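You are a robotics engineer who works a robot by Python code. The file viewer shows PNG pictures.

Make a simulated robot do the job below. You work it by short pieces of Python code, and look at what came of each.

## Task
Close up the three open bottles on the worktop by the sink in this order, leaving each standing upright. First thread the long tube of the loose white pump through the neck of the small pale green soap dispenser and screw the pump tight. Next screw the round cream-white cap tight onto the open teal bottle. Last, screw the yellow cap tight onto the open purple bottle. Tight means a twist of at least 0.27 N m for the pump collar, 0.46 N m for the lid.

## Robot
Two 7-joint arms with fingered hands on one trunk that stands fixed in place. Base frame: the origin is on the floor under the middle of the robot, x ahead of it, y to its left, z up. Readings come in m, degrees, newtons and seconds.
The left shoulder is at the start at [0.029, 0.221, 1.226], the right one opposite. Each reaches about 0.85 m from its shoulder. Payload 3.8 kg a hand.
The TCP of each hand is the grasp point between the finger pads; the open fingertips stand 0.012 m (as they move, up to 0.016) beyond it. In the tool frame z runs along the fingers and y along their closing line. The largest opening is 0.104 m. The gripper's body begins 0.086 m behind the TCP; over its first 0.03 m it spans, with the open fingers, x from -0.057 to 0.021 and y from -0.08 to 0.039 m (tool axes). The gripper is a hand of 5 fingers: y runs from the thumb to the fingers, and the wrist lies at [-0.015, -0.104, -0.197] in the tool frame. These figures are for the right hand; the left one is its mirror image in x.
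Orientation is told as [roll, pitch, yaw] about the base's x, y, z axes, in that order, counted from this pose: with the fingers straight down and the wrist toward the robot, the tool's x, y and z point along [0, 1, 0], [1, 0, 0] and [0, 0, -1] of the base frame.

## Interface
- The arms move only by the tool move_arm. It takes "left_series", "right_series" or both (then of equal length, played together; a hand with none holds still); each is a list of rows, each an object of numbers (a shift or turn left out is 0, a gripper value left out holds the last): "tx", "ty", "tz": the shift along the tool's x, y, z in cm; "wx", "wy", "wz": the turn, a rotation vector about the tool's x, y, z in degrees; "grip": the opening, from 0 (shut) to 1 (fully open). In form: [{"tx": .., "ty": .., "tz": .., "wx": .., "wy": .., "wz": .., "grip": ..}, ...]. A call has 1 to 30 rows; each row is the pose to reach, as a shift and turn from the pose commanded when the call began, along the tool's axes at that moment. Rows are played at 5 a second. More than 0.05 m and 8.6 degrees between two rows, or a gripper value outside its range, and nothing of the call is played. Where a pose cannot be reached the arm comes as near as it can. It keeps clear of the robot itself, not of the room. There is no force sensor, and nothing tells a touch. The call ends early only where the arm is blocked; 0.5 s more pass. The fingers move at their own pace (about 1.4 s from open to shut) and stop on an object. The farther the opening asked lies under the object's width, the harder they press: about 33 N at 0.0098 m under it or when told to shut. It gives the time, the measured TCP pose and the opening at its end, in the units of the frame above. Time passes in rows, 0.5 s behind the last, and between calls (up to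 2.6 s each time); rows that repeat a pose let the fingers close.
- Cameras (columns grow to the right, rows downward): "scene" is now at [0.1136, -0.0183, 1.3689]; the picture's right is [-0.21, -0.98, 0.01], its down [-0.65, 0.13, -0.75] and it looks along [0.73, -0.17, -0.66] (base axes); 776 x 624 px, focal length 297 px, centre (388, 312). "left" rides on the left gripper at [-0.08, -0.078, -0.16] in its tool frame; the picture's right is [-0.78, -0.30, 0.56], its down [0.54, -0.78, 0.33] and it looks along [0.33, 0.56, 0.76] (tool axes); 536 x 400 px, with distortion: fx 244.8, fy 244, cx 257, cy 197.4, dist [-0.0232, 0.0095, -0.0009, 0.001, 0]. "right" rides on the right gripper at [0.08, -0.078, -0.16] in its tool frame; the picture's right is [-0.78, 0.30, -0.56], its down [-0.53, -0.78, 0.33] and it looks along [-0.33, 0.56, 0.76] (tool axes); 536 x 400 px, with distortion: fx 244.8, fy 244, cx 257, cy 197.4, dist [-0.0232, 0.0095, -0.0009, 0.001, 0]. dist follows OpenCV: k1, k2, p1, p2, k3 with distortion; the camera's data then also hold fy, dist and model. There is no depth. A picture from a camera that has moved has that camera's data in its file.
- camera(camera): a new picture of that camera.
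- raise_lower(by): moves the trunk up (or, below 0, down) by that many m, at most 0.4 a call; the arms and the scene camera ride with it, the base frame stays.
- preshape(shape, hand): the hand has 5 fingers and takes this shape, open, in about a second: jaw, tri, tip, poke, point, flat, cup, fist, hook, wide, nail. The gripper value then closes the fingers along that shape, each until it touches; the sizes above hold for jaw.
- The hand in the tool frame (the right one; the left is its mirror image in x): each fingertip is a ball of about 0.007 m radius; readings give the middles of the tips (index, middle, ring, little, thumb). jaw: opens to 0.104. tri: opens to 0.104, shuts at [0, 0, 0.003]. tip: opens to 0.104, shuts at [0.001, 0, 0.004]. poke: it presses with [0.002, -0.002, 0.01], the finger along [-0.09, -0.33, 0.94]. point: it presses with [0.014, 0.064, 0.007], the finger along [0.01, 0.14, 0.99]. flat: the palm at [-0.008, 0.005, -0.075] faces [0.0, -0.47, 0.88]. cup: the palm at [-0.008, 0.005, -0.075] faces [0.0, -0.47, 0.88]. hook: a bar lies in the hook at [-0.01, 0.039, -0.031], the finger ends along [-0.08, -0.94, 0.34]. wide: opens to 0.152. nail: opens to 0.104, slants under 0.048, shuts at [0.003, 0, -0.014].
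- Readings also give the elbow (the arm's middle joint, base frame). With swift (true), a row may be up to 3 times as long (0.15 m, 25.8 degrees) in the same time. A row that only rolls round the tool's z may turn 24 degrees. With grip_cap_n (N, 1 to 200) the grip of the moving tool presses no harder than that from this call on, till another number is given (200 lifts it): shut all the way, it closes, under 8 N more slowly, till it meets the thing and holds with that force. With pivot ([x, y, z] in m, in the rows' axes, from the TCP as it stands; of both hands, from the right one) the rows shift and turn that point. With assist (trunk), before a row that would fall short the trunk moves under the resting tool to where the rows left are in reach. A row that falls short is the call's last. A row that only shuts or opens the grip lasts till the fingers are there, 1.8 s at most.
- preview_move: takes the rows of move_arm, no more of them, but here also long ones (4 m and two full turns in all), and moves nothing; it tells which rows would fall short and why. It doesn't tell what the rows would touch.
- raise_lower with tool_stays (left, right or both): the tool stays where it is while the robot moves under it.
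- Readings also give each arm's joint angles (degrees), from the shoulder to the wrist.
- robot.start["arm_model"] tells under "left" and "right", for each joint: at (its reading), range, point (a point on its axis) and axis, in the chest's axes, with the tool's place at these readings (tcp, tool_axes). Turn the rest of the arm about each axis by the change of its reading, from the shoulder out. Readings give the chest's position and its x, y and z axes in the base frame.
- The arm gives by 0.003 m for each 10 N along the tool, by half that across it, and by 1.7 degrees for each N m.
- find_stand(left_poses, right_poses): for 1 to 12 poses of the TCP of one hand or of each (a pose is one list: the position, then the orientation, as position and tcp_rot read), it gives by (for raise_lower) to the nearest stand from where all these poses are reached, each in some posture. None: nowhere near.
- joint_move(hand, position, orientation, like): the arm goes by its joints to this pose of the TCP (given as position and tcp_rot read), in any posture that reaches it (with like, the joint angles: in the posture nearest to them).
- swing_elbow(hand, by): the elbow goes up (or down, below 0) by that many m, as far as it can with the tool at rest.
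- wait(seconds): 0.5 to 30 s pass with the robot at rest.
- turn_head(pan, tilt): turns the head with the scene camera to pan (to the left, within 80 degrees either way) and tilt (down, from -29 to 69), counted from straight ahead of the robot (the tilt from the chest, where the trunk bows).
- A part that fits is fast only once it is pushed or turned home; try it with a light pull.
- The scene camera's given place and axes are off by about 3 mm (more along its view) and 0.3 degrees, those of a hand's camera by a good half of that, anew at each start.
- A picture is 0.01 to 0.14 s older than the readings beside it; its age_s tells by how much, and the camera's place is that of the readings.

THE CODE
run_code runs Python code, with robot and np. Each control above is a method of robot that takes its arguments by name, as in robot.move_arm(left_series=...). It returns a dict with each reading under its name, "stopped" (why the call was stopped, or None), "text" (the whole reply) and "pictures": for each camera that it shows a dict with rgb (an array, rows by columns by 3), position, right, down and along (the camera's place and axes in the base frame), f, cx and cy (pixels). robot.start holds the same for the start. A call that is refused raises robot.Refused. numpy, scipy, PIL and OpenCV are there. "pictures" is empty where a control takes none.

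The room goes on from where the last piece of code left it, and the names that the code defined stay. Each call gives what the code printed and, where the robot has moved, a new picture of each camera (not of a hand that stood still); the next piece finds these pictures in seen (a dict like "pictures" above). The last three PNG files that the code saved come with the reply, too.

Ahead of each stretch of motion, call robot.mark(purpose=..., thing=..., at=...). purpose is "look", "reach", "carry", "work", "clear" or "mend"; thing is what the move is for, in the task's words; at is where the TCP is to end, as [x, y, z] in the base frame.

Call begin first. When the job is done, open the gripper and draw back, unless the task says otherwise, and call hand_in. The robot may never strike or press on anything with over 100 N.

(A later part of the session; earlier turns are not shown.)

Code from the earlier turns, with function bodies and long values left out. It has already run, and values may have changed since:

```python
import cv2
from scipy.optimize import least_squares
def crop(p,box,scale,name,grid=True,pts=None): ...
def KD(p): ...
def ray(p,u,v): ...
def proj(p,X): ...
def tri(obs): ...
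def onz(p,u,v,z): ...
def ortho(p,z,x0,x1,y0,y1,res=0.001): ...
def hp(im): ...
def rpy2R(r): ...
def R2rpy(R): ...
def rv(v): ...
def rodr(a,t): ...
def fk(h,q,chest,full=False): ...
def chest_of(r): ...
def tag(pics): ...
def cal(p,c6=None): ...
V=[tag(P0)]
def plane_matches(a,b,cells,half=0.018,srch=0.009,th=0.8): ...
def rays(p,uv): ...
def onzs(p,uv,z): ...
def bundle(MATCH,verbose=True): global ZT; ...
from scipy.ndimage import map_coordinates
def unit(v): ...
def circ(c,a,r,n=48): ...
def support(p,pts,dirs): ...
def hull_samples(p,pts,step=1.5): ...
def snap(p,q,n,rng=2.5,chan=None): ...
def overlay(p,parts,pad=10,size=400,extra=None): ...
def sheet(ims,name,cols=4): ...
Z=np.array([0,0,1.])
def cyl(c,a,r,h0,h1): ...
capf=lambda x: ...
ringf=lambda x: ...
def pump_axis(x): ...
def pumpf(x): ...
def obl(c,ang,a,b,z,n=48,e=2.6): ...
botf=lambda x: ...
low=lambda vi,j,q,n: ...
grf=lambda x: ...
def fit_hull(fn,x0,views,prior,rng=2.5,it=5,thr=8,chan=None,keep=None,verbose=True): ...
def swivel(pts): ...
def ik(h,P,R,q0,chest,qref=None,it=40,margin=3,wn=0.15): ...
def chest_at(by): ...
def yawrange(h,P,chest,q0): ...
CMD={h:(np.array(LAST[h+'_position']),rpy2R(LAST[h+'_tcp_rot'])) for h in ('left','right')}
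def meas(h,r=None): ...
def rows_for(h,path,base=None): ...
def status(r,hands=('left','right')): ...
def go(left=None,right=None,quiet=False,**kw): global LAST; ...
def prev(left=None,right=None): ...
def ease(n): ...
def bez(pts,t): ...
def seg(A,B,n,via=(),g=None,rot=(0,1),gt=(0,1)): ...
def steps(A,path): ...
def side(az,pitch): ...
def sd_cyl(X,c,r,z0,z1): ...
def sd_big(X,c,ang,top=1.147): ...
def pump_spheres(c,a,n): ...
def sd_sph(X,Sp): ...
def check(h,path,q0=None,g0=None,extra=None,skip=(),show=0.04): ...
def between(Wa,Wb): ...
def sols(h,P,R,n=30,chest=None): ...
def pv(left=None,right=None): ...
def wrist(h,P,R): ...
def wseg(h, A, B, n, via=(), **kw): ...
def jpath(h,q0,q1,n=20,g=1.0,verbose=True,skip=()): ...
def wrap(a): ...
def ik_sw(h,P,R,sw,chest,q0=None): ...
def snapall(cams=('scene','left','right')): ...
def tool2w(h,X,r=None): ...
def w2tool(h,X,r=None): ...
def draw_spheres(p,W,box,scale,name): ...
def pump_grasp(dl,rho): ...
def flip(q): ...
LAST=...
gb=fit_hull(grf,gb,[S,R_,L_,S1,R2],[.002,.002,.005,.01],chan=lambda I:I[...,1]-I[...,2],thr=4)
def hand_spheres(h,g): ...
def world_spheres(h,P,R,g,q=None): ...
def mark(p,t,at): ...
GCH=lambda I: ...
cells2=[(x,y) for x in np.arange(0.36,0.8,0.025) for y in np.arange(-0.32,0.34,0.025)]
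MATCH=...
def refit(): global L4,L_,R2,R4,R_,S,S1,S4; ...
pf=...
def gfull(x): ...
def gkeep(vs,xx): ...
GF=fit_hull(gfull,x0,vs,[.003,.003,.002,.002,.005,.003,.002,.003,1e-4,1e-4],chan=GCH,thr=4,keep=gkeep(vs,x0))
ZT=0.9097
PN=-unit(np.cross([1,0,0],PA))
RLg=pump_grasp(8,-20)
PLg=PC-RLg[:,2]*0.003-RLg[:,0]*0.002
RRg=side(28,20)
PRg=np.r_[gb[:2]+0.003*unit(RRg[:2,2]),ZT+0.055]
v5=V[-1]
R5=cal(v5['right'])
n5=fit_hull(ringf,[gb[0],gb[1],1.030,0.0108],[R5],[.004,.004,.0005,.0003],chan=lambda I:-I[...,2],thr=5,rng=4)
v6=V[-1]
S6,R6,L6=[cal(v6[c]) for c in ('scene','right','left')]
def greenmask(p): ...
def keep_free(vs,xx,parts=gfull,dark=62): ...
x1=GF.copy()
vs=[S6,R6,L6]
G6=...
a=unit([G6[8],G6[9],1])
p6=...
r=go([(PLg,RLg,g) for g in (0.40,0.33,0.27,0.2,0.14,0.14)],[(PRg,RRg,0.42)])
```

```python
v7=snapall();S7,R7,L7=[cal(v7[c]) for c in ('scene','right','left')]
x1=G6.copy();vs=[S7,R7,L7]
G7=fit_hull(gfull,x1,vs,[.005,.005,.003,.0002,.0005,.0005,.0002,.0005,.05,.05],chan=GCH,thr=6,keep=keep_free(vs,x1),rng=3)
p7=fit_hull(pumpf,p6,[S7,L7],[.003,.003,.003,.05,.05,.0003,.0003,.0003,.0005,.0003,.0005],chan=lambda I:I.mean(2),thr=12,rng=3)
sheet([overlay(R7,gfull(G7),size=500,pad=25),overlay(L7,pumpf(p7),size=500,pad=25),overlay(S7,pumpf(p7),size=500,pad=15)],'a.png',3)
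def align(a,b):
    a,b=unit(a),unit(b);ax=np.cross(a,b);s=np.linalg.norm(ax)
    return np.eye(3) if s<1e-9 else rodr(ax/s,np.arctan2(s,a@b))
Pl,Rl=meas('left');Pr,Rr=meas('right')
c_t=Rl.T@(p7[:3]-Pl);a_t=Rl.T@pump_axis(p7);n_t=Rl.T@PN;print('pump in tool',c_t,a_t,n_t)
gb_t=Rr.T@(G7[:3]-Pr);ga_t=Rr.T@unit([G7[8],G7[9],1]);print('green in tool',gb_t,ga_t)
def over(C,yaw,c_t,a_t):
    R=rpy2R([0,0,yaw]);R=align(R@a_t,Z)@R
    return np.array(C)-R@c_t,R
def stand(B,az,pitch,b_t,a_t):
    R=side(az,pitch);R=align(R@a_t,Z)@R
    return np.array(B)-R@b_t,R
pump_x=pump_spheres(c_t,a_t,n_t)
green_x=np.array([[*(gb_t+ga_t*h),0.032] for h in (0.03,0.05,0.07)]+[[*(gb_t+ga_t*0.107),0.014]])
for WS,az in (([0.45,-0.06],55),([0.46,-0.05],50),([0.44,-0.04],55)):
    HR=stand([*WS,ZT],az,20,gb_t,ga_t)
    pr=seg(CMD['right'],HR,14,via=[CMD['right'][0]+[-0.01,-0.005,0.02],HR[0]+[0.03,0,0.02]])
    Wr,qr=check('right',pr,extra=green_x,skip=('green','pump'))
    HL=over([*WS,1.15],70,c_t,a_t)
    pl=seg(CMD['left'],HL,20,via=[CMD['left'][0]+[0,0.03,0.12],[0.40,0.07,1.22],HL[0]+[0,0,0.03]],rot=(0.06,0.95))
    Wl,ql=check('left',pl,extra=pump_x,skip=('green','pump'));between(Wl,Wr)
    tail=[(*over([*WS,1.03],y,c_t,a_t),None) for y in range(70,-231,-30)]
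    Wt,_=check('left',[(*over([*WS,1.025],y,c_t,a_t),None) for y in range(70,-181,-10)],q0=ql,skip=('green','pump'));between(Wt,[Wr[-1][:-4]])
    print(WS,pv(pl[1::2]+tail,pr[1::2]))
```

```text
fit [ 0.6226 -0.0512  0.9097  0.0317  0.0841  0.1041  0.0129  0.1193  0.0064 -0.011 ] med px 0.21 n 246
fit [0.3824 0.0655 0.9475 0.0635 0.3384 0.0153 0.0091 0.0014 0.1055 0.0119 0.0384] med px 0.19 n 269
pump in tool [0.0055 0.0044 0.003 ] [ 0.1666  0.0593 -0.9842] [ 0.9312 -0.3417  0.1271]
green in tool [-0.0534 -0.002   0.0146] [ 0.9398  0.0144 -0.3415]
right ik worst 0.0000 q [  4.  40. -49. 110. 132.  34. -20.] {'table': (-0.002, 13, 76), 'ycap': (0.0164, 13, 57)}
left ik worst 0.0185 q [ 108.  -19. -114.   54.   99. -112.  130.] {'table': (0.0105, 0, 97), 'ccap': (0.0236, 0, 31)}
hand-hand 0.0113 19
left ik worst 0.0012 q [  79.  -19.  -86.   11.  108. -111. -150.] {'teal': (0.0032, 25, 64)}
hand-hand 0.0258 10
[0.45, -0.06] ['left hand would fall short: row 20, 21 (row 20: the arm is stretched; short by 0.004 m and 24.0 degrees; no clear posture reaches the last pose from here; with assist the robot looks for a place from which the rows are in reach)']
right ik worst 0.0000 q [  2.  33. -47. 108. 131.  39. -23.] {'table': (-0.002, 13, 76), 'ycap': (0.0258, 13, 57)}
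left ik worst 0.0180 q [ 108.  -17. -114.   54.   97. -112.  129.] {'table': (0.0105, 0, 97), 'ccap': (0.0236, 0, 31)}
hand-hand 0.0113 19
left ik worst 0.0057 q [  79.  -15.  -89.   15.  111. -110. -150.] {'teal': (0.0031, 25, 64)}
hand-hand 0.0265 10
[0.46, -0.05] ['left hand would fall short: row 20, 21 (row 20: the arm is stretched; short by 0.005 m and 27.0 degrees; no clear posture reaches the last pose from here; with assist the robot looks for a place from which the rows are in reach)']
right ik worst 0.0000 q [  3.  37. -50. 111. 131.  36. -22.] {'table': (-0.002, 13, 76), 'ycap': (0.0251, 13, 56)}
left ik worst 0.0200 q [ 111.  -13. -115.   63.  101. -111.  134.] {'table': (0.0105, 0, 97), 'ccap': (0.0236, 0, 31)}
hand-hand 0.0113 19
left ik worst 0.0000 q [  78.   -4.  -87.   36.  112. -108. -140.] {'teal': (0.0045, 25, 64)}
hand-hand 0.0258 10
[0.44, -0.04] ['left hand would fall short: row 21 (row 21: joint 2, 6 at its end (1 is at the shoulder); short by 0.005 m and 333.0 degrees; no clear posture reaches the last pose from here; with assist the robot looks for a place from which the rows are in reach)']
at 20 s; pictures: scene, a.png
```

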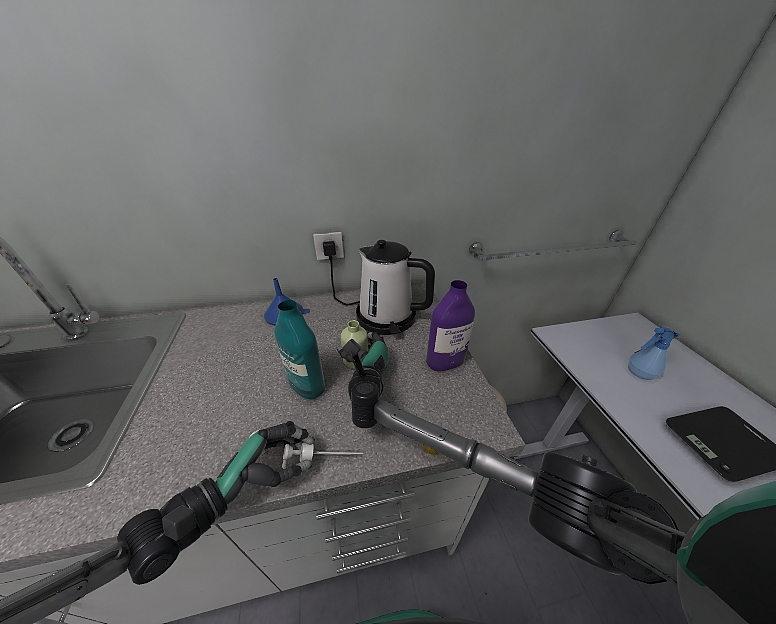

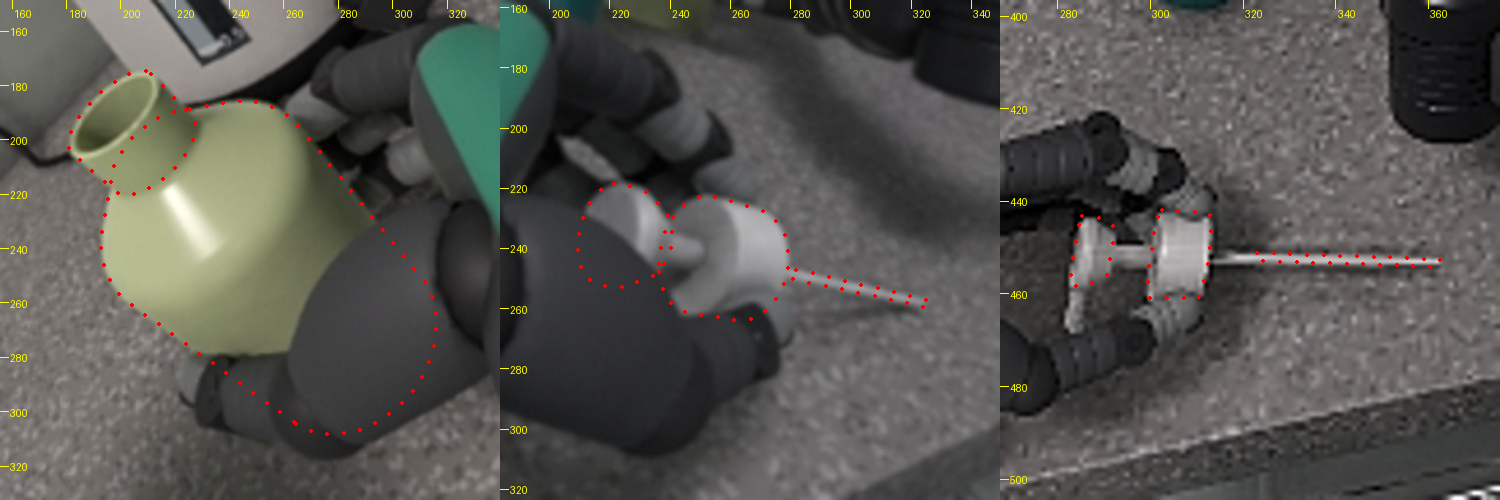

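```python
WS=np.array([0.445,-0.055])
HR=stand([*WS,ZT-0.0005],55,20,gb_t,ga_t)
pr=seg(CMD['right'],HR,14,via=[CMD['right'][0]+[-0.01,-0.005,0.022],HR[0]+[0.02,0,0.022]])
Wr,qr=check('right',pr,extra=green_x,skip=('green','pump'))
HL=over([*WS,1.152],65,c_t,a_t)
pl=seg(CMD['left'],HL,22,via=[CMD['left'][0]+[0,0.03,0.12],[0.41,0.07,1.22],HL[0]+[0,0,0.03]],rot=(0.06,0.95))
Wl,ql=check('left',pl,extra=pump_x,skip=('green','pump'));between(Wl,Wr)
print(steps(CMD['left'],pl),steps(CMD['right'],pr));t=pv(pl,pr);print(t)
if t==['every row is in reach']:
    mark('carry','white pump',HL[0]);r=go(pl,pr);print(r['left_fingertips'],r['right_fingertips'])
```

```text
right ik worst 0.0000 q [  3.  39. -49. 111. 131.  35. -20.] {'table': (-0.0025, 13, 76), 'ycap': (0.0172, 13, 56)}
left ik worst 0.0114 q [ 109.  -15. -112.   61.   96. -111.  129.] {'table': (0.009, 0, 97), 'ccap': (0.0225, 0, 31)}
hand-hand 0.0138 21
(np.float64(0.0226), np.float64(6.9)) (np.float64(0.0218), np.float64(2.4))
['every row is in reach']
t 25.9 stopped None
left [ 0.4477 -0.0626  1.156 ] [9.5, -3.6, 64.9] open 0.0238 err mm [-0.7 -1.   2.2] deg [ 0.14 -0.18  0.18] q [104.7, -13.7, -105.8, 61.1, 88.4, -115.3, 129.7]
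right [ 0.4492 -0.0536  0.9645] [69.9, -0.7, -35.0] open 0.0507 err mm [ 0.6 -1.6  0.1] deg [-0.03  0.18 -0.  ] q [12.5, 44.5, -60.5, 111.1, 131.6, 41.0, -12.1]
[[-0.0084, 0.018, 0.0034], [0.0108, 0.023, 0.0038], [0.0267, 0.0156, 0.002], [0.0421, 0.0183, -0.0123], [-0.0006, -0.015, 0.0011]] [[0.0058, 0.0318, 0.0045], [-0.0111, 0.0345, 0.0034], [-0.0282, 0.035, -0.0005], [-0.043, 0.0281, -0.0118], [0.0003, -0.0361, 0.0026]]
at 26 s; pictures: scene, right, left
```

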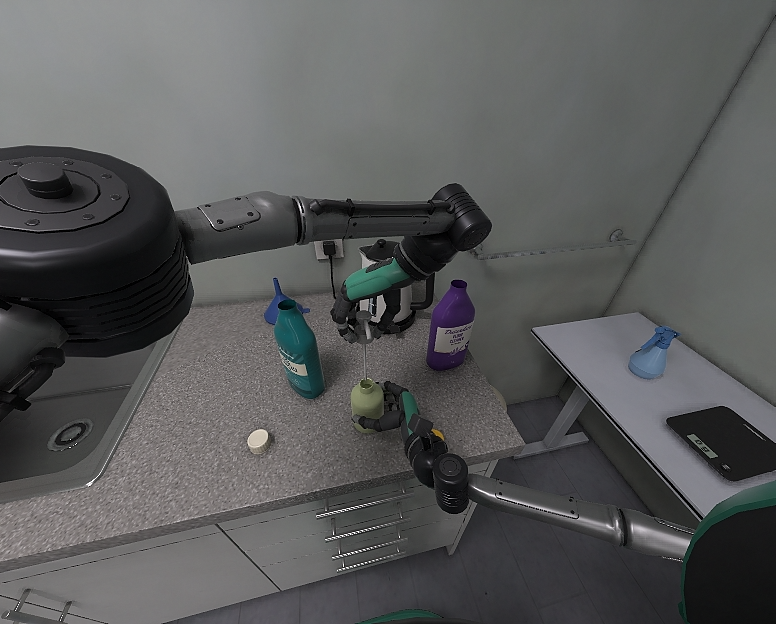

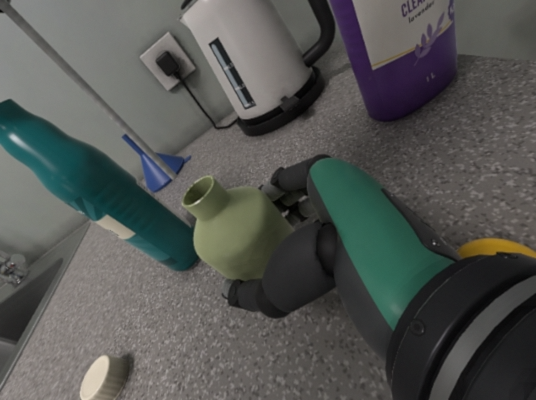

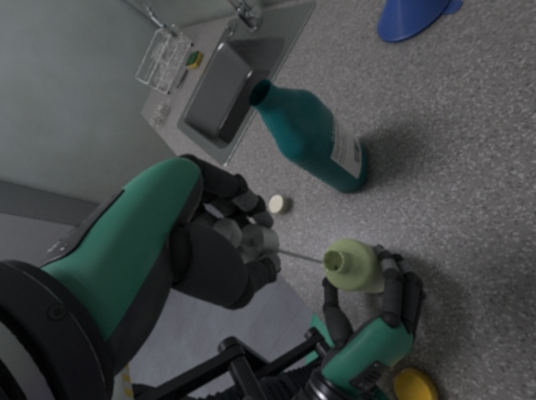

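```python
V.append(tag(seen));v8=V[-1]
for a in (v8['left'],v8['right']):
    for b in (V[0]['scene'],V[0]['right'],V[0]['left']):
        m=plane_matches(a,b,cells2,th=0.7,srch=0.008);print(len(m),end=' ');MATCH+=m
bundle(MATCH)
S8,R8,L8=[cal(v8[c]) for c in ('scene','right','left')]
def pumpv(x):
    c=x[:3];a=unit([x[3],x[4],1])
    return [cyl(c,a,0.0155,-0.009,0.009), cyl(c,a,0.0018,-0.106,-0.025), np.vstack([cyl(c,a,0.0116,0.033,0.038),circ(c+a*0.026,a,0.009)])]
Pl,Rl=meas('left');Pr,Rr=meas('right')
a0=Rl@a_t;x1=np.r_[Pl+Rl@c_t,a0[:2]/a0[2]];print(x1)
g1=G7.copy();g1[:3]=Pr+Rr@gb_t;g1[8:]=0;vs=[S8,R8,L8]
G8=fit_hull(gfull,g1,vs,[.005,.005,.003,.0002,.0005,.0005,.0002,.0005,.05,.05],chan=GCH,thr=6,keep=keep_free(vs,g1),rng=3)
crop(S8,(325,290,415,400),8,'a.png',pts=np.vstack([hull_samples(S8,P,2)[0] for P in pumpv(x1)+gfull(G8)]))
crop(L8,(195,195,385,300),7,'b.png',pts=np.vstack([hull_samples(L8,P,3)[0] for P in pumpv(x1)+gfull(G8)]))
crop(R8,(0,0,280,260),3.5,'c.png',pts=np.vstack([hull_samples(R8,P,5)[0] for P in pumpv(x1)[1:2]+gfull(G8)]))
```

```text
88 59 116 87 40 98 ZT 0.9088029280522836 +- 0.0008418647013892355 rms mm 0.24150538902429142
scene [-1.8702  3.0401  1.009 ] [ 0.2533  0.3772 -0.1816]
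left [-0.5248 -1.6078  2.266 ] [-0.0591  0.0503  0.063 ]
right [ 2.3546 -0.9002 -1.1988] [-0.1717  0.0079 -0.0335]
[ 0.4443 -0.056   1.1542 -0.0032 -0.0024]
fit [ 0.4444 -0.0552  0.9098  0.0319  0.0837  0.1048  0.013   0.1192  0.0078  0.0057] med px 0.21 n 258
at 26 s; pictures: a.png, b.png, c.png
```

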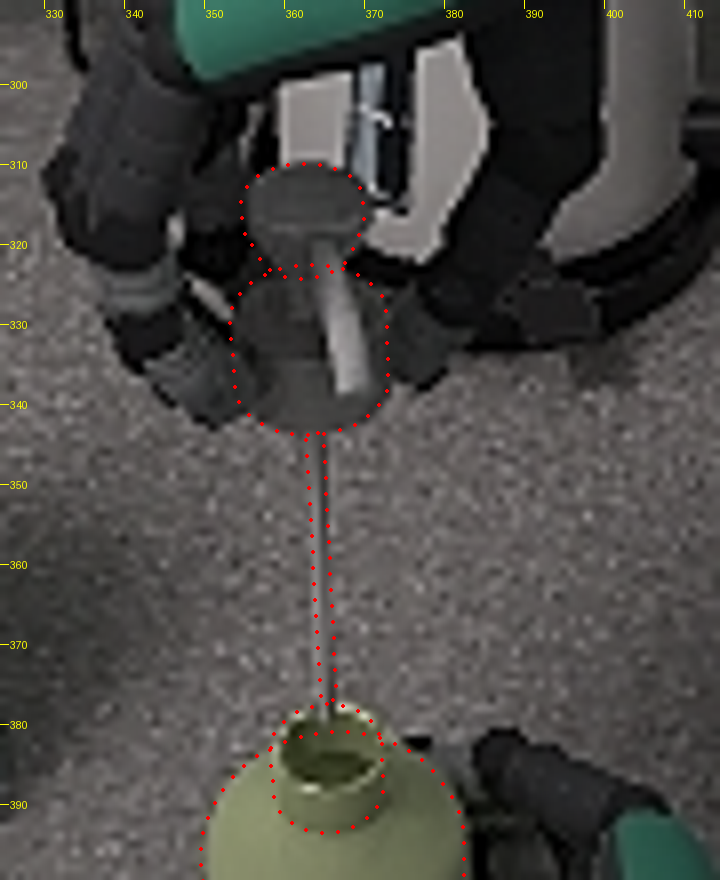

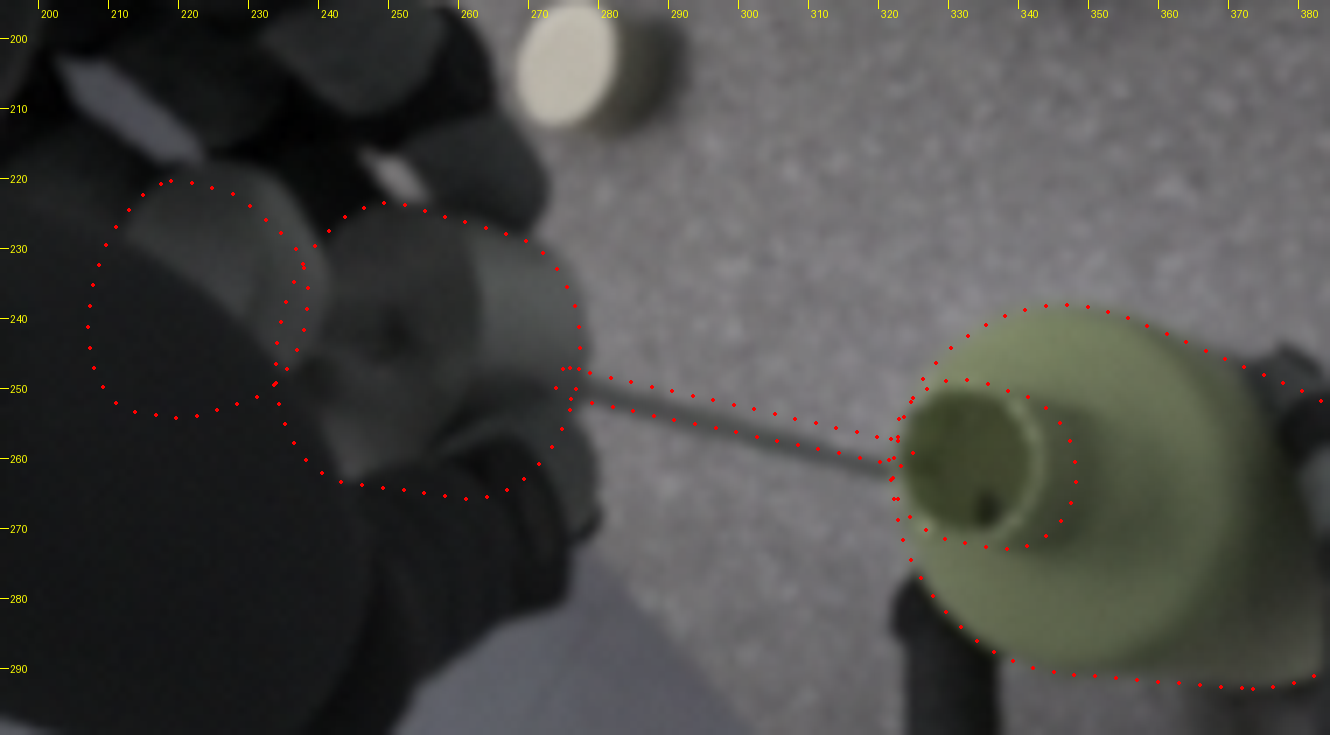

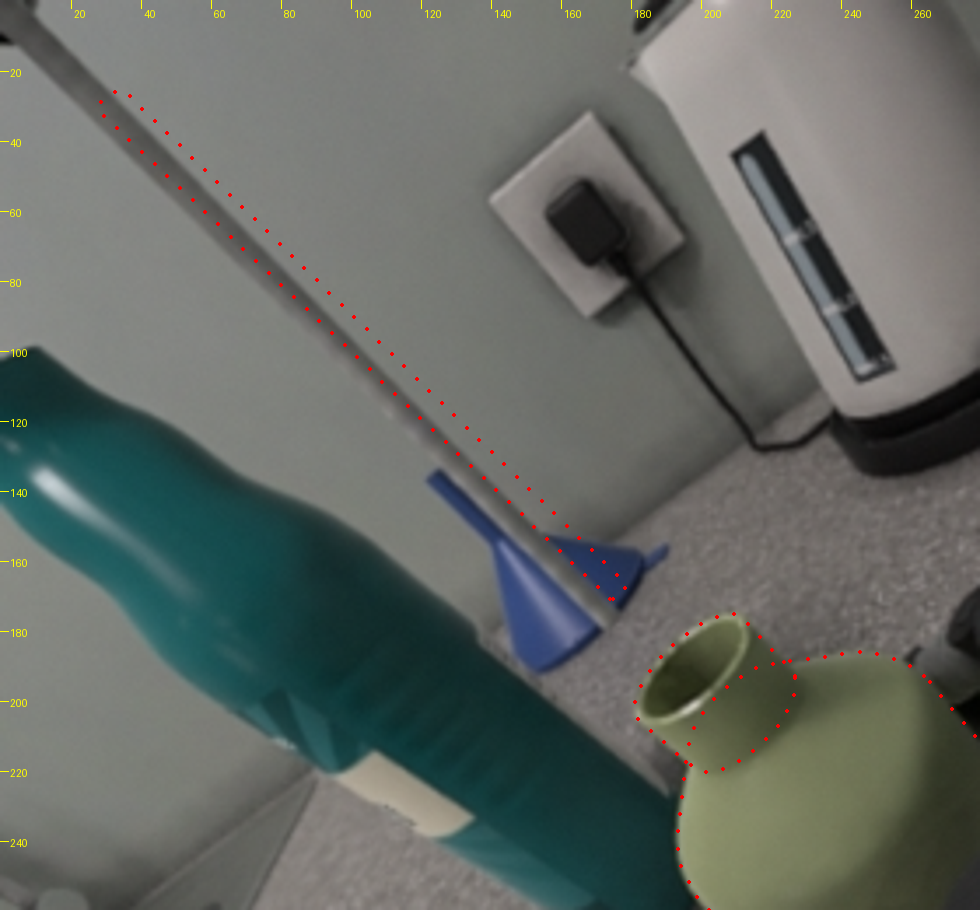

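```python
def linecentre(p,A,B,n=12,w=7,sign=-1):
    # dark (sign -1) or bright line between projected points A,B -> centre samples
    a,b=proj(p,[A,B]);d=unit(b-a);nn=np.array([-d[1],d[0]]);g=p['rgb'].astype(np.float32).mean(2);out=[]
    for t in np.linspace(0,1,n):
        c=a+(b-a)*t;ts=np.arange(-w,w+.01,0.25)
        prof=np.mean([map_coordinates(g,[(c+d*s)[1]+nn[1]*ts,(c+d*s)[0]+nn[0]*ts],order=1) for s in (-1,0,1)],0)
        bg=np.linspace(prof[:4].mean(),prof[-4:].mean(),len(ts));v=np.maximum(sign*(prof-bg)-0.3*(sign*(prof-bg)).max(),0)
        out.append(c+nn*(v@ts)/v.sum())
    return np.array(out)
a1=unit([x1[3],x1[4],1])
tl=linecentre(L8,x1[:3]-a1*0.045,x1[:3]-a1*0.095,8,6);tr=linecentre(R8,x1[:3]-a1*0.02,x1[:3]-a1*0.05,8,11)
print(tl.round(1).tolist(),tr.round(1).tolist())
def dist_line(p,A,B,pts):
    uv=proj(p,np.linspace(A,B,12));out=[]
    for q in pts:
        i=min(np.argmin(np.linalg.norm(uv-q,axis=1)),10);d=unit(uv[i+1]-uv[i]);out.append(np.cross(np.r_[d,0],np.r_[q-uv[i],0])[2])
    return np.array(out)
def edge_obs(p,P,sel,rng=2.5,thr=4):
    q,n=hull_samples(p,P,1.5);t,g=snap(p,q,n,rng);m=(g>thr)&sel(q,n);return (q+n*t[:,None])[m],n[m]
eL=edge_obs(L8,pumpv(x1)[0],lambda q,n:((q[:,0]>250)&(q[:,1]<246)))
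eS=edge_obs(S8,pumpv(x1)[0],lambda q,n:((q[:,1]>340)&(np.abs(q[:,0]-364)>2)&(q[:,0]>357)))
eH=edge_obs(S8,pumpv(x1)[2],lambda q,n:((q[:,1]<319)&(q[:,0]>360)))
def res(y):
    x=x1+y*[.003,.003,.003,.03,.03];a=unit([x[3],x[4],1]);A,B=x[:3]-a*0.01,x[:3]-a*0.106;P=pumpv(x)
    return np.concatenate([dist_line(L8,A,B,tl)/1.,dist_line(R8,A,B,np.vstack([tr,[[174.5,175],[150,152]]]))/2.,dist_line(S8,A,B,[[364.2,350],[365,365],[365.6,377]])/0.5,
      (support(L8,P[0],eL[1])[0]-(eL[0]*eL[1]).sum(1))/1.5,(support(S8,P[0],eS[1])[0]-(eS[0]*eS[1]).sum(1))/0.8,(support(S8,P[2],eH[1])[0]-(eH[0]*eH[1]).sum(1))/0.8,(proj(R8,B)[0]-[174.5,175])/2,y])
s=least_squares(res,np.zeros(5),diff_step=None,method='lm');x8=x1+s.x*[.003,.003,.003,.03,.03];print(x8,np.round(s.fun,1))
NK=G8[:3]+unit([G8[8],G8[9],1])*G8[7];print('neck',NK,'tip',x8[:3]-unit([x8[3],x8[4],1])*0.106)
n8=fit_hull(ringf,[*NK,0.0108],[S8,R8,L8],[.004,.004,.003,.0003],chan=lambda I:-I[...,2],thr=5,rng=2)
```

```text
[[289.2, 253.3], [293.2, 254.5], [297.3, 255.3], [301.3, 256.5], [305.4, 257.7], [309.5, 258.7], [313.5, 259.9], [317.5, 261.0]] [[15.6, 16.5], [25.9, 26.3], [35.8, 36.5], [45.8, 46.6], [55.9, 56.6], [66.0, 66.7], [76.3, 76.6], [86.6, 86.3]]
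[ 0.4446 -0.0565  1.1533  0.0428 -0.0261] [-0.3 -0.1 -0.3 -0.2 -0.1 -0.2  0.   0.   1.   0.8  0.8  0.8  0.7  0.7  0.4  0.1 -0.2  0.5 -0.3 -1.  -1.5 -0.6 -0.1 -0.1 -0.1  0.6  0.3  0.2 -0.2
 -0.2 -0.1  0.2  0.3 -0.   1.  -0.6 -0.6 -0.5 -0.5 -0.4 -0.5 -0.4 -0.1 -0.1  0.1 -0.1 -0.2  0.1 -0.2 -0.2 -0.3  0.1  0.   0.2 -0.1  0.3  0.2 -0.3
 -0.3 -0.3  0.3 -0.8 -0.1 -1.1 -0.2 -1.  -0.3 -0.3  0.   0.1 -0.2 -0.3  1.5 -0.8]
neck [ 0.4453 -0.0545  1.029 ] tip [ 0.4401 -0.0538  1.0474]
fit [ 0.4455 -0.0547  1.0286  0.0113] med px 0.15 n 119
at 26 s; pictures: none, as the robot has not moved
```

```python
Pl,Rl=meas('left');c_t=Rl.T@(x8[:3]-Pl);a_t=Rl.T@unit([x8[3],x8[4],1]);print(c_t,a_t)
NK=np.array([0.4454,-0.0546,1.0288])
A=over([NK[0],NK[1],1.142],65,c_t,a_t);B=over([NK[0],NK[1],NK[2]+0.016],65,c_t,a_t)
pl=seg(CMD['left'],A,2)+[(A[0]+(B[0]-A[0])*t,B[1],None) for t in (0.1,0.22,0.36,0.5,0.64,0.77,0.88,0.96,1)]
Wl,ql=check('left',pl,skip=('green','pump'));between(Wl,[world_spheres('right',*meas('right'),0.5,LAST['right_joint angles'])])
t=pv(pl);print(t)
if t==['every row is in reach']:
    mark('work','white pump',B[0]);r=go(pl);print(r['left_fingertips'])
```

```text
[0.0048 0.004  0.0038] [ 0.1155  0.0573 -0.9917]
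left ik worst 0.0000 q [  95.  -15. -114.   62.   84. -105.  137.] {}
hand-hand 0.0463 10
['every row is in reach']
t 28.4 stopped None
left [ 0.4485 -0.0594  1.0484] [6.7, -3.1, 64.7] open 0.0248 err mm [0.2 1.2 0.6] deg [-0.14  0.13 -0.11] q [85.6, -11.4, -100.3, 62.8, 67.6, -113.7, 134.6]
right [ 0.4493 -0.0534  0.9643] [69.9, -0.6, -35.0] open 0.0506 err mm [ 0.7 -1.4 -0.1] deg [ 0.02  0.26 -0.  ] q [12.6, 44.6, -60.6, 111.1, 131.7, 41.0, -12.0]
[[-0.0052, 0.0174, 0.0034], [0.0105, 0.0216, 0.0031], [0.0267, 0.0156, 0.002], [0.0421, 0.0183, -0.0123], [-0.0023, -0.0172, 0.0025]]
at 28 s; pictures: scene, left
```

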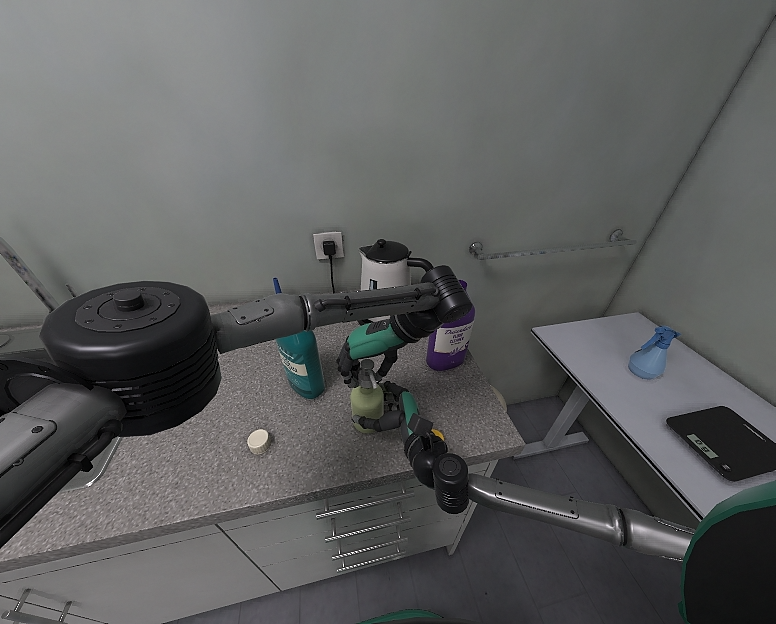

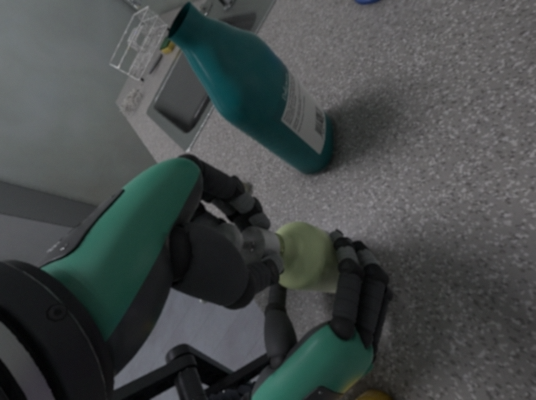

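```python
v9=snapall();S9,R9,L9=[cal(v9[c]) for c in ('scene','right','left')]
def pred_pump():
    Pl,Rl=meas('left');a=Rl@a_t;return np.r_[Pl+Rl@c_t,a[:2]/a[2]]
x9=pred_pump();print(x9)
def show3(v,parts,name='a.png',half=(30,55,45),centre=None,size=520,dots=True):
    ims=[]
    for c,hh in zip(('scene','right','left'),half):
        p=cal(v[c]);u=proj(p,centre)[0];box=(int(u[0])-hh,int(u[1])-hh,int(u[0])+hh,int(u[1])+hh)
        q=dict(p);I=p['rgb'].astype(np.float32);sub=I[max(box[1],0):box[3],max(box[0],0):box[2]]
        q['rgb']=np.clip(255*(I/max(np.percentile(sub,99.5),1))**0.8,0,255).astype(np.uint8) if sub.size else p['rgb']
        pts=np.vstack([hull_samples(p,P,hh/14)[0] for P in parts]) if dots and parts else None
        ims.append(crop(q,box,size/(2*hh)+1e-6,None,True,pts))
    sheet(ims,name,3)
show3(v9,[pumpv(x9)[0],pumpv(x9)[2],gfull(G8)[1]],centre=x9[:3])
show3(v9,[],'b.png',centre=x9[:3])
```

```text
[ 0.4456 -0.0534  1.0454  0.0023  0.0025]
at 28 s; pictures: a.png, b.png
```

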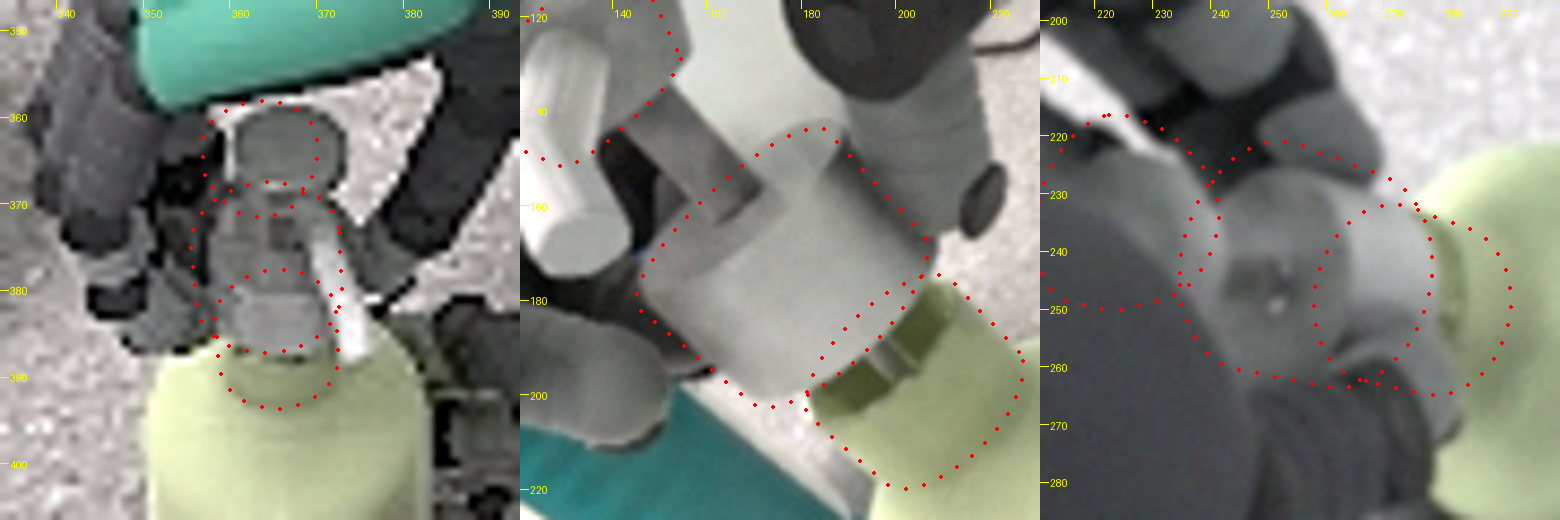

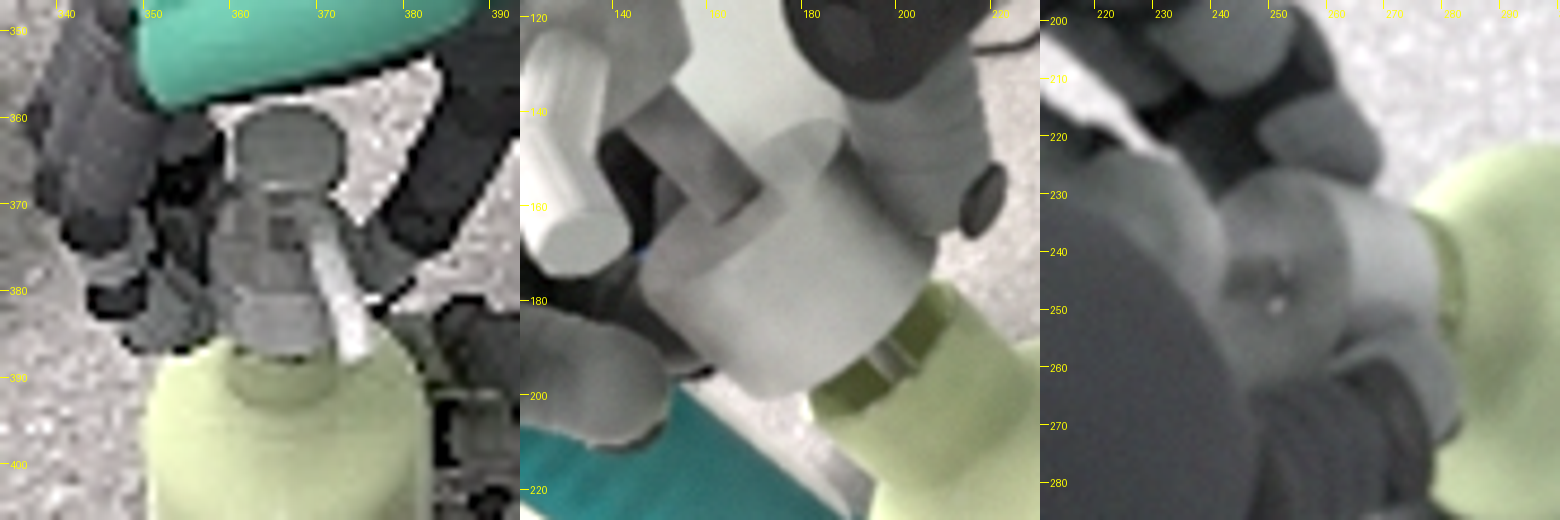

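```python
def pump4(x):
    c=x[:3];a=unit([x[3],x[4],1])
    return [cyl(c,a,0.0155,-0.009,0.009), cyl(c,a,0.0036,0.009,0.026), np.vstack([cyl(c,a,0.0116,0.033,0.038),circ(c+a*0.026,a,0.009)]),cyl(c,a,0.0019,-0.03,-0.009)]
def fit_pts(fn,x0,prior,obs,verbose=True):
    # obs: (view, part, [(u,v) on the outline], sigma); each view also gets a small free shift
    x0=np.array(x0,float);prior=np.array(prior,float)
    def sd(p,P,pts):
        h=cv2.convexHull(proj(p,P).astype(np.float32)*50)
        return np.array([cv2.pointPolygonTest(h,(float(u*50),float(v*50)),True)/50 for u,v in pts])
    def res(y):
        P=fn(x0+y*prior);return np.concatenate([sd(p,P[j],pts)/sg for p,j,pts,sg in obs]+[y])
    y=np.zeros(len(x0))
    for _ in range(15):
        r=res(y);J=np.stack([(res(y+0.02*e)-res(y-0.02*e))/0.04 for e in np.eye(len(y))],1);w=1/(1+(r/2)**2);w[-len(y):]=1
        H=J.T@(J*w[:,None]);y=y-np.linalg.solve(H,J.T@(w*r))
    x=x0+y*prior
    if verbose: print('fit',x,'sd',np.sqrt(np.diag(np.linalg.inv(H)))*prior,'res',np.round(r,1).tolist())
    return x
def px(box0,scale,pts): return [(box0[0]+u/scale-0.5,box0[1]+v/scale-0.5) for u,v in pts]
def boxof(p,centre,hh): u=proj(p,centre)[0];return (int(u[0])-hh,int(u[1])-hh)
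bS,bR,bL=boxof(S9,x9[:3],30),boxof(R9,x9[:3],55),boxof(L9,x9[:3],45)
fS=lambda pts:px(bS,520/60,pts);fR=lambda pts:px(bR,520/110,[(u-520,v) for u,v in pts]);fL=lambda pts:px(bL,520/90,[(u-1040,v) for u,v in pts])
S9s=dict(S9);S9s['cx']=S9['cx']+0.8
obs=[(R9,0,fR([(641,290),(680,340),(720,380),(770,398),(820,378),(870,340),(915,290),(936,250),(822,118),(790,128),(660,235)]),1.0),
 (R9,1,fR([(630,128),(690,195),(680,92),(735,158)]),1.0),(R9,3,fR([(868,345),(893,374),(884,334),(908,362)]),1.0),
 (R9,2,fR([(690,20),(688,55)]),1.5),
 (L9,0,fL([(1250,178),(1290,168),(1380,187),(1420,220),(1437,270),(1435,310)]),0.8),(L9,2,fL([(1130,145),(1170,152),(1205,185),(1222,230)]),0.8),
 (S9s,2,fS([(235,150),(255,115),(290,104),(325,115),(346,155)]),0.5),(S9s,0,fS([(210,260),(215,310),(280,358)]),0.7)]
x9f=fit_pts(pump4,x9,[.004,.004,.004,.1,.1],obs)
show3({'scene':v9['scene'],'right':v9['right'],'left':v9['left']},pump4(x9f),centre=x9[:3])
```

```text
fit [ 0.4443 -0.0557  1.0465 -0.0029 -0.0477] sd [0.0003 0.0002 0.0002 0.0123 0.0095] res [0.0, -2.1, -2.6, -0.0, 0.8, 1.2, 1.1, 0.4, 0.1, -0.1, -0.3, 0.6, -0.2, 0.1, 1.0, 1.7, 1.2, 0.4, 0.8, 0.0, 0.5, 3.1, 1.8, -0.2, -0.7, -1.0, -1.1, 0.6, -0.9, -0.8, 0.0, 1.2, 1.4, 0.8, 0.9, -0.3, -0.3, 0.1, -0.8, -0.3, -0.6, 0.3, -0.1, -0.5]
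at 28 s; pictures: a.png
```

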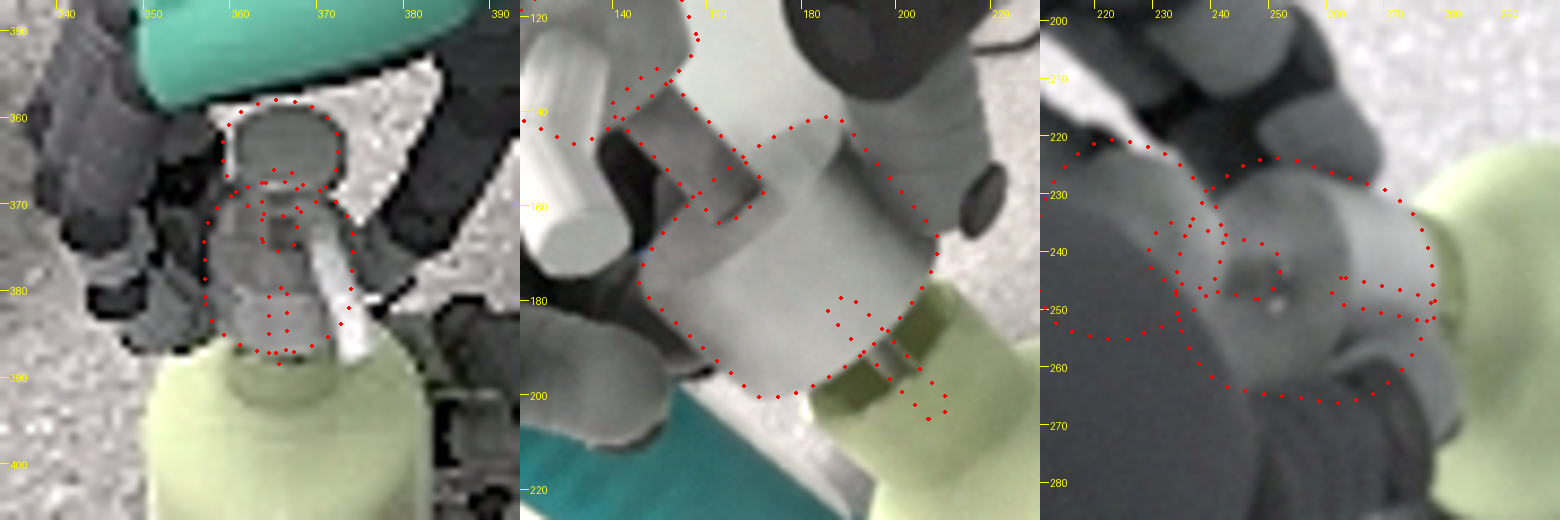

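```python
Pl,Rl=meas('left');c_t=Rl.T@(x9f[:3]-Pl);a_t=Rl.T@unit([x9f[3],x9f[4],1]);print(c_t,a_t)
off=np.array([0,-0.0005,0])
pl=[(*over(np.r_[NK[:2],NK[2]+h]+off,65,c_t,a_t),None) for h in (0.0145,0.011,0.007,0.003,0.0)]
mark('work','white pump',pl[-1][0]);r=go(pl);print(r['left_fingertips'],r['right_fingertips'])
v10=snapall();x10=pred_pump();print(x10)
show3(v10,[pump4(x10)[0],pump4(x10)[2],gfull(G8)[1]],centre=x10[:3]);show3(v10,[],'b.png',centre=x10[:3])
```

```text
[0.0052 0.0015 0.0026] [ 0.099   0.0098 -0.995 ]
t 29.9 stopped None
left [ 0.4492 -0.0594  1.0375] [5.5, -0.6, 65.0] open 0.0249 err mm [-0.5 -0.7  6.6] deg [-0.04 -0.18  0.03] q [84.4, -9.2, -99.5, 64.6, 66.9, -111.4, 135.5]
right [ 0.449  -0.0533  0.9645] [69.8, -0.9, -35.1] open 0.0506 err mm [ 0.4 -1.3  0.1] deg [-0.23  0.07 -0.1 ] q [12.6, 44.4, -60.6, 110.9, 131.4, 41.0, -11.9]
[[-0.0056, 0.0166, 0.0029], [0.0106, 0.0221, 0.0035], [0.0267, 0.0156, 0.002], [0.0421, 0.0183, -0.0123], [-0.0009, -0.0166, 0.0021]] [[0.0058, 0.0318, 0.0045], [-0.0113, 0.0338, 0.0048], [-0.0265, 0.0345, 0.0006], [-0.043, 0.0281, -0.0118], [0.0003, -0.0361, 0.0026]]
[ 0.4449 -0.0558  1.0354 -0.0032  0.0007]
at 30 s; pictures: scene, left, a.png, b.png
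```

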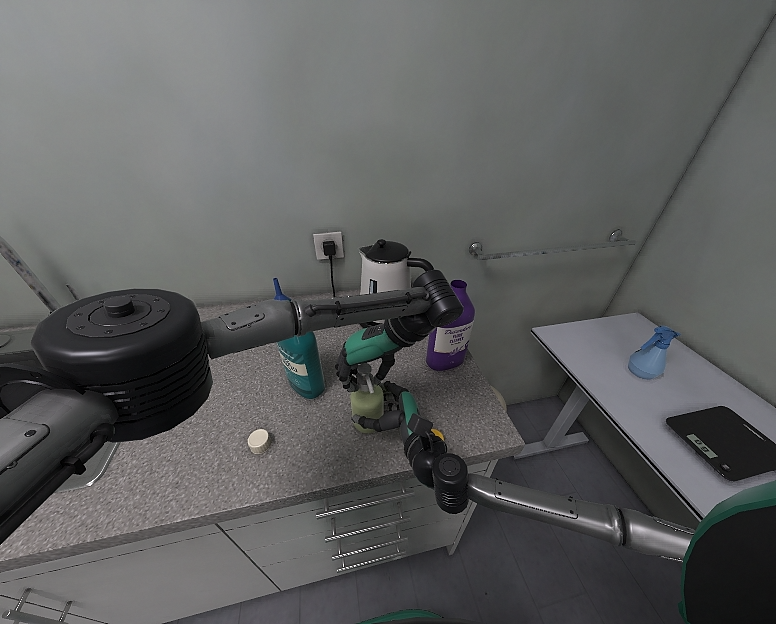

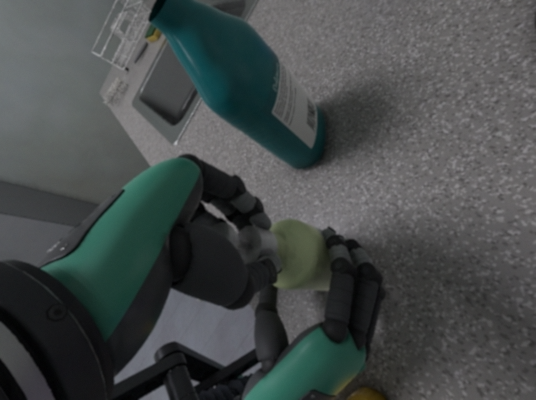

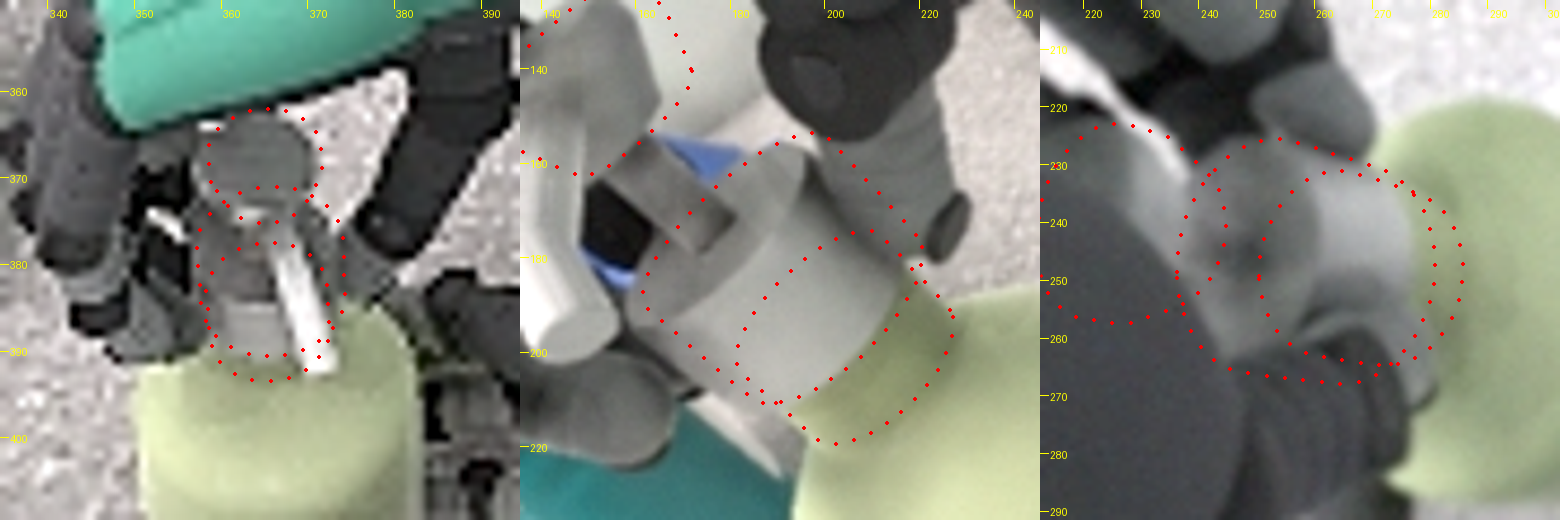

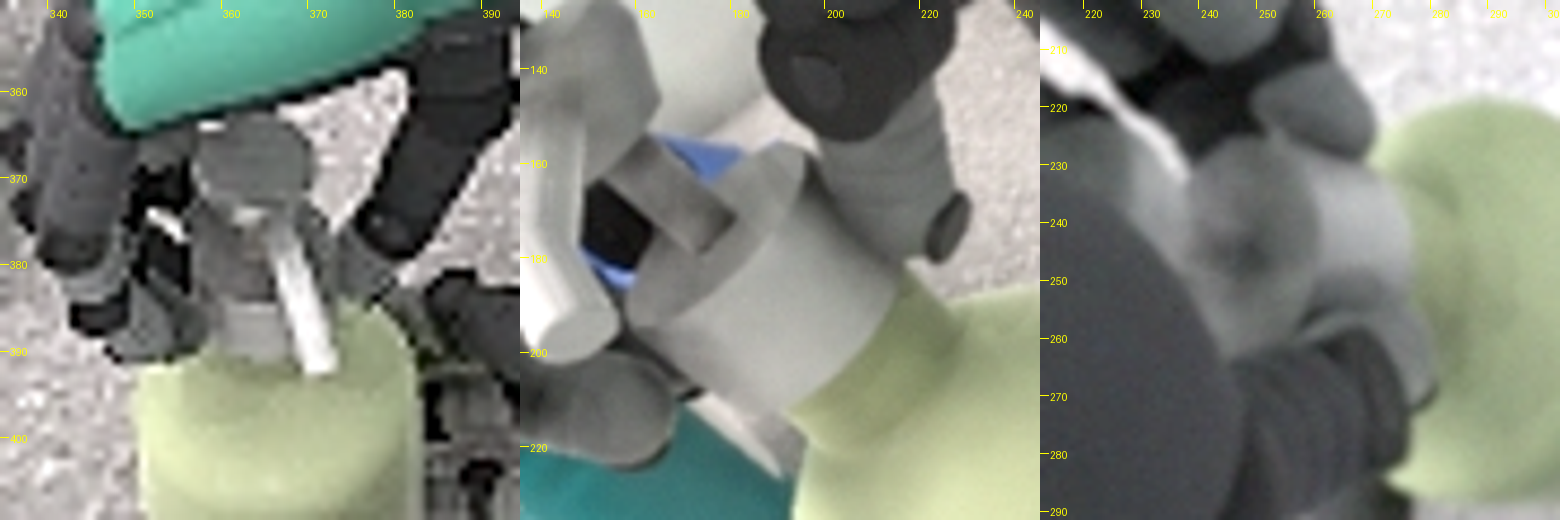

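```python
S10,R10,L10=[cal(v10[c]) for c in ('scene','right','left')]
def pickers(v,centre,half=(30,55,45),size=520):
    out=[]
    for k,(c,hh) in enumerate(zip(('scene','right','left'),half)):
        b=boxof(cal(v[c]),centre,hh);out.append(lambda pts,b=b,k=k,hh=hh:px(b,size/(2*hh),[(u-size*k,w) for u,w in pts]))
    return out
fS,fR,fL=pickers(v10,x10[:3])
obs=[(R10,0,fR([(627,305),(640,335),(690,378),(745,418),(790,410),(840,370),(880,320),(903,265),(790,143),(760,147),(650,255)]),1.0),
 (R10,1,fR([(612,182),(670,232),(655,142),(715,195)]),1.0),(R10,2,fR([(640,40),(660,95)]),1.5),
 (L10,0,fL([(1220,150),(1250,135),(1370,167),(1400,200),(1413,245)]),0.8),(L10,2,fL([(1070,115),(1105,113),(1150,145),(1180,200)]),0.8),
 (S10,2,fS([(193,165),(215,128),(252,116),(290,130),(312,168)]),0.5),(S10,0,fS([(255,365),(290,360)]),0.7)]
x10f=fit_pts(pump4,x10,[.004,.004,.004,.1,.1],obs)
g1=G8.copy();vs=[S10,R10,L10]
G10=fit_hull(lambda x:gfull(x)[:1],g1,vs,[.003,.003,.002,.0002,.0005,.0005,.0002,.0005,.03,.03],chan=GCH,thr=8,rng=2)
a=unit([x10f[3],x10f[4],1]);print('rim centre',x10f[:3]-a*0.009,'neck',G10[:3]+unit([G10[8],G10[9],1])*G8[7],'tip',x10f[:3]-a*0.106)
show3(v10,pump4(x10f)[:3]+gfull(G10),centre=x10[:3])
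crop(R10,(130,120,300,290),6,'b.png')
```

```text
fit [ 0.4435 -0.0534  1.0363 -0.0184  0.0402] sd [0.0003 0.0003 0.0002 0.0133 0.0129] res [0.4, 0.3, -0.6, -0.6, -0.6, 0.1, 0.4, 0.1, 0.2, -0.6, 0.3, 0.6, 0.4, -0.0, -0.1, -0.3, 0.1, 0.4, -0.4, -0.6, -0.1, 0.1, -1.7, -1.7, 0.7, 3.2, 0.6, 0.6, 0.3, 0.5, -1.5, -0.6, -0.7, -0.4, 0.6, 0.2, -0.2, 0.4]
fit [ 0.4428 -0.0554  0.9112  0.0319  0.0837  0.1048  0.013   0.1192  0.0038 -0.0017] med px 0.10 n 63
rim centre [ 0.4437 -0.0537  1.0273] neck [ 0.4433 -0.0556  1.0304] tip [ 0.4455 -0.0576  0.9304]
at 30 s; pictures: a.png, b.png
```

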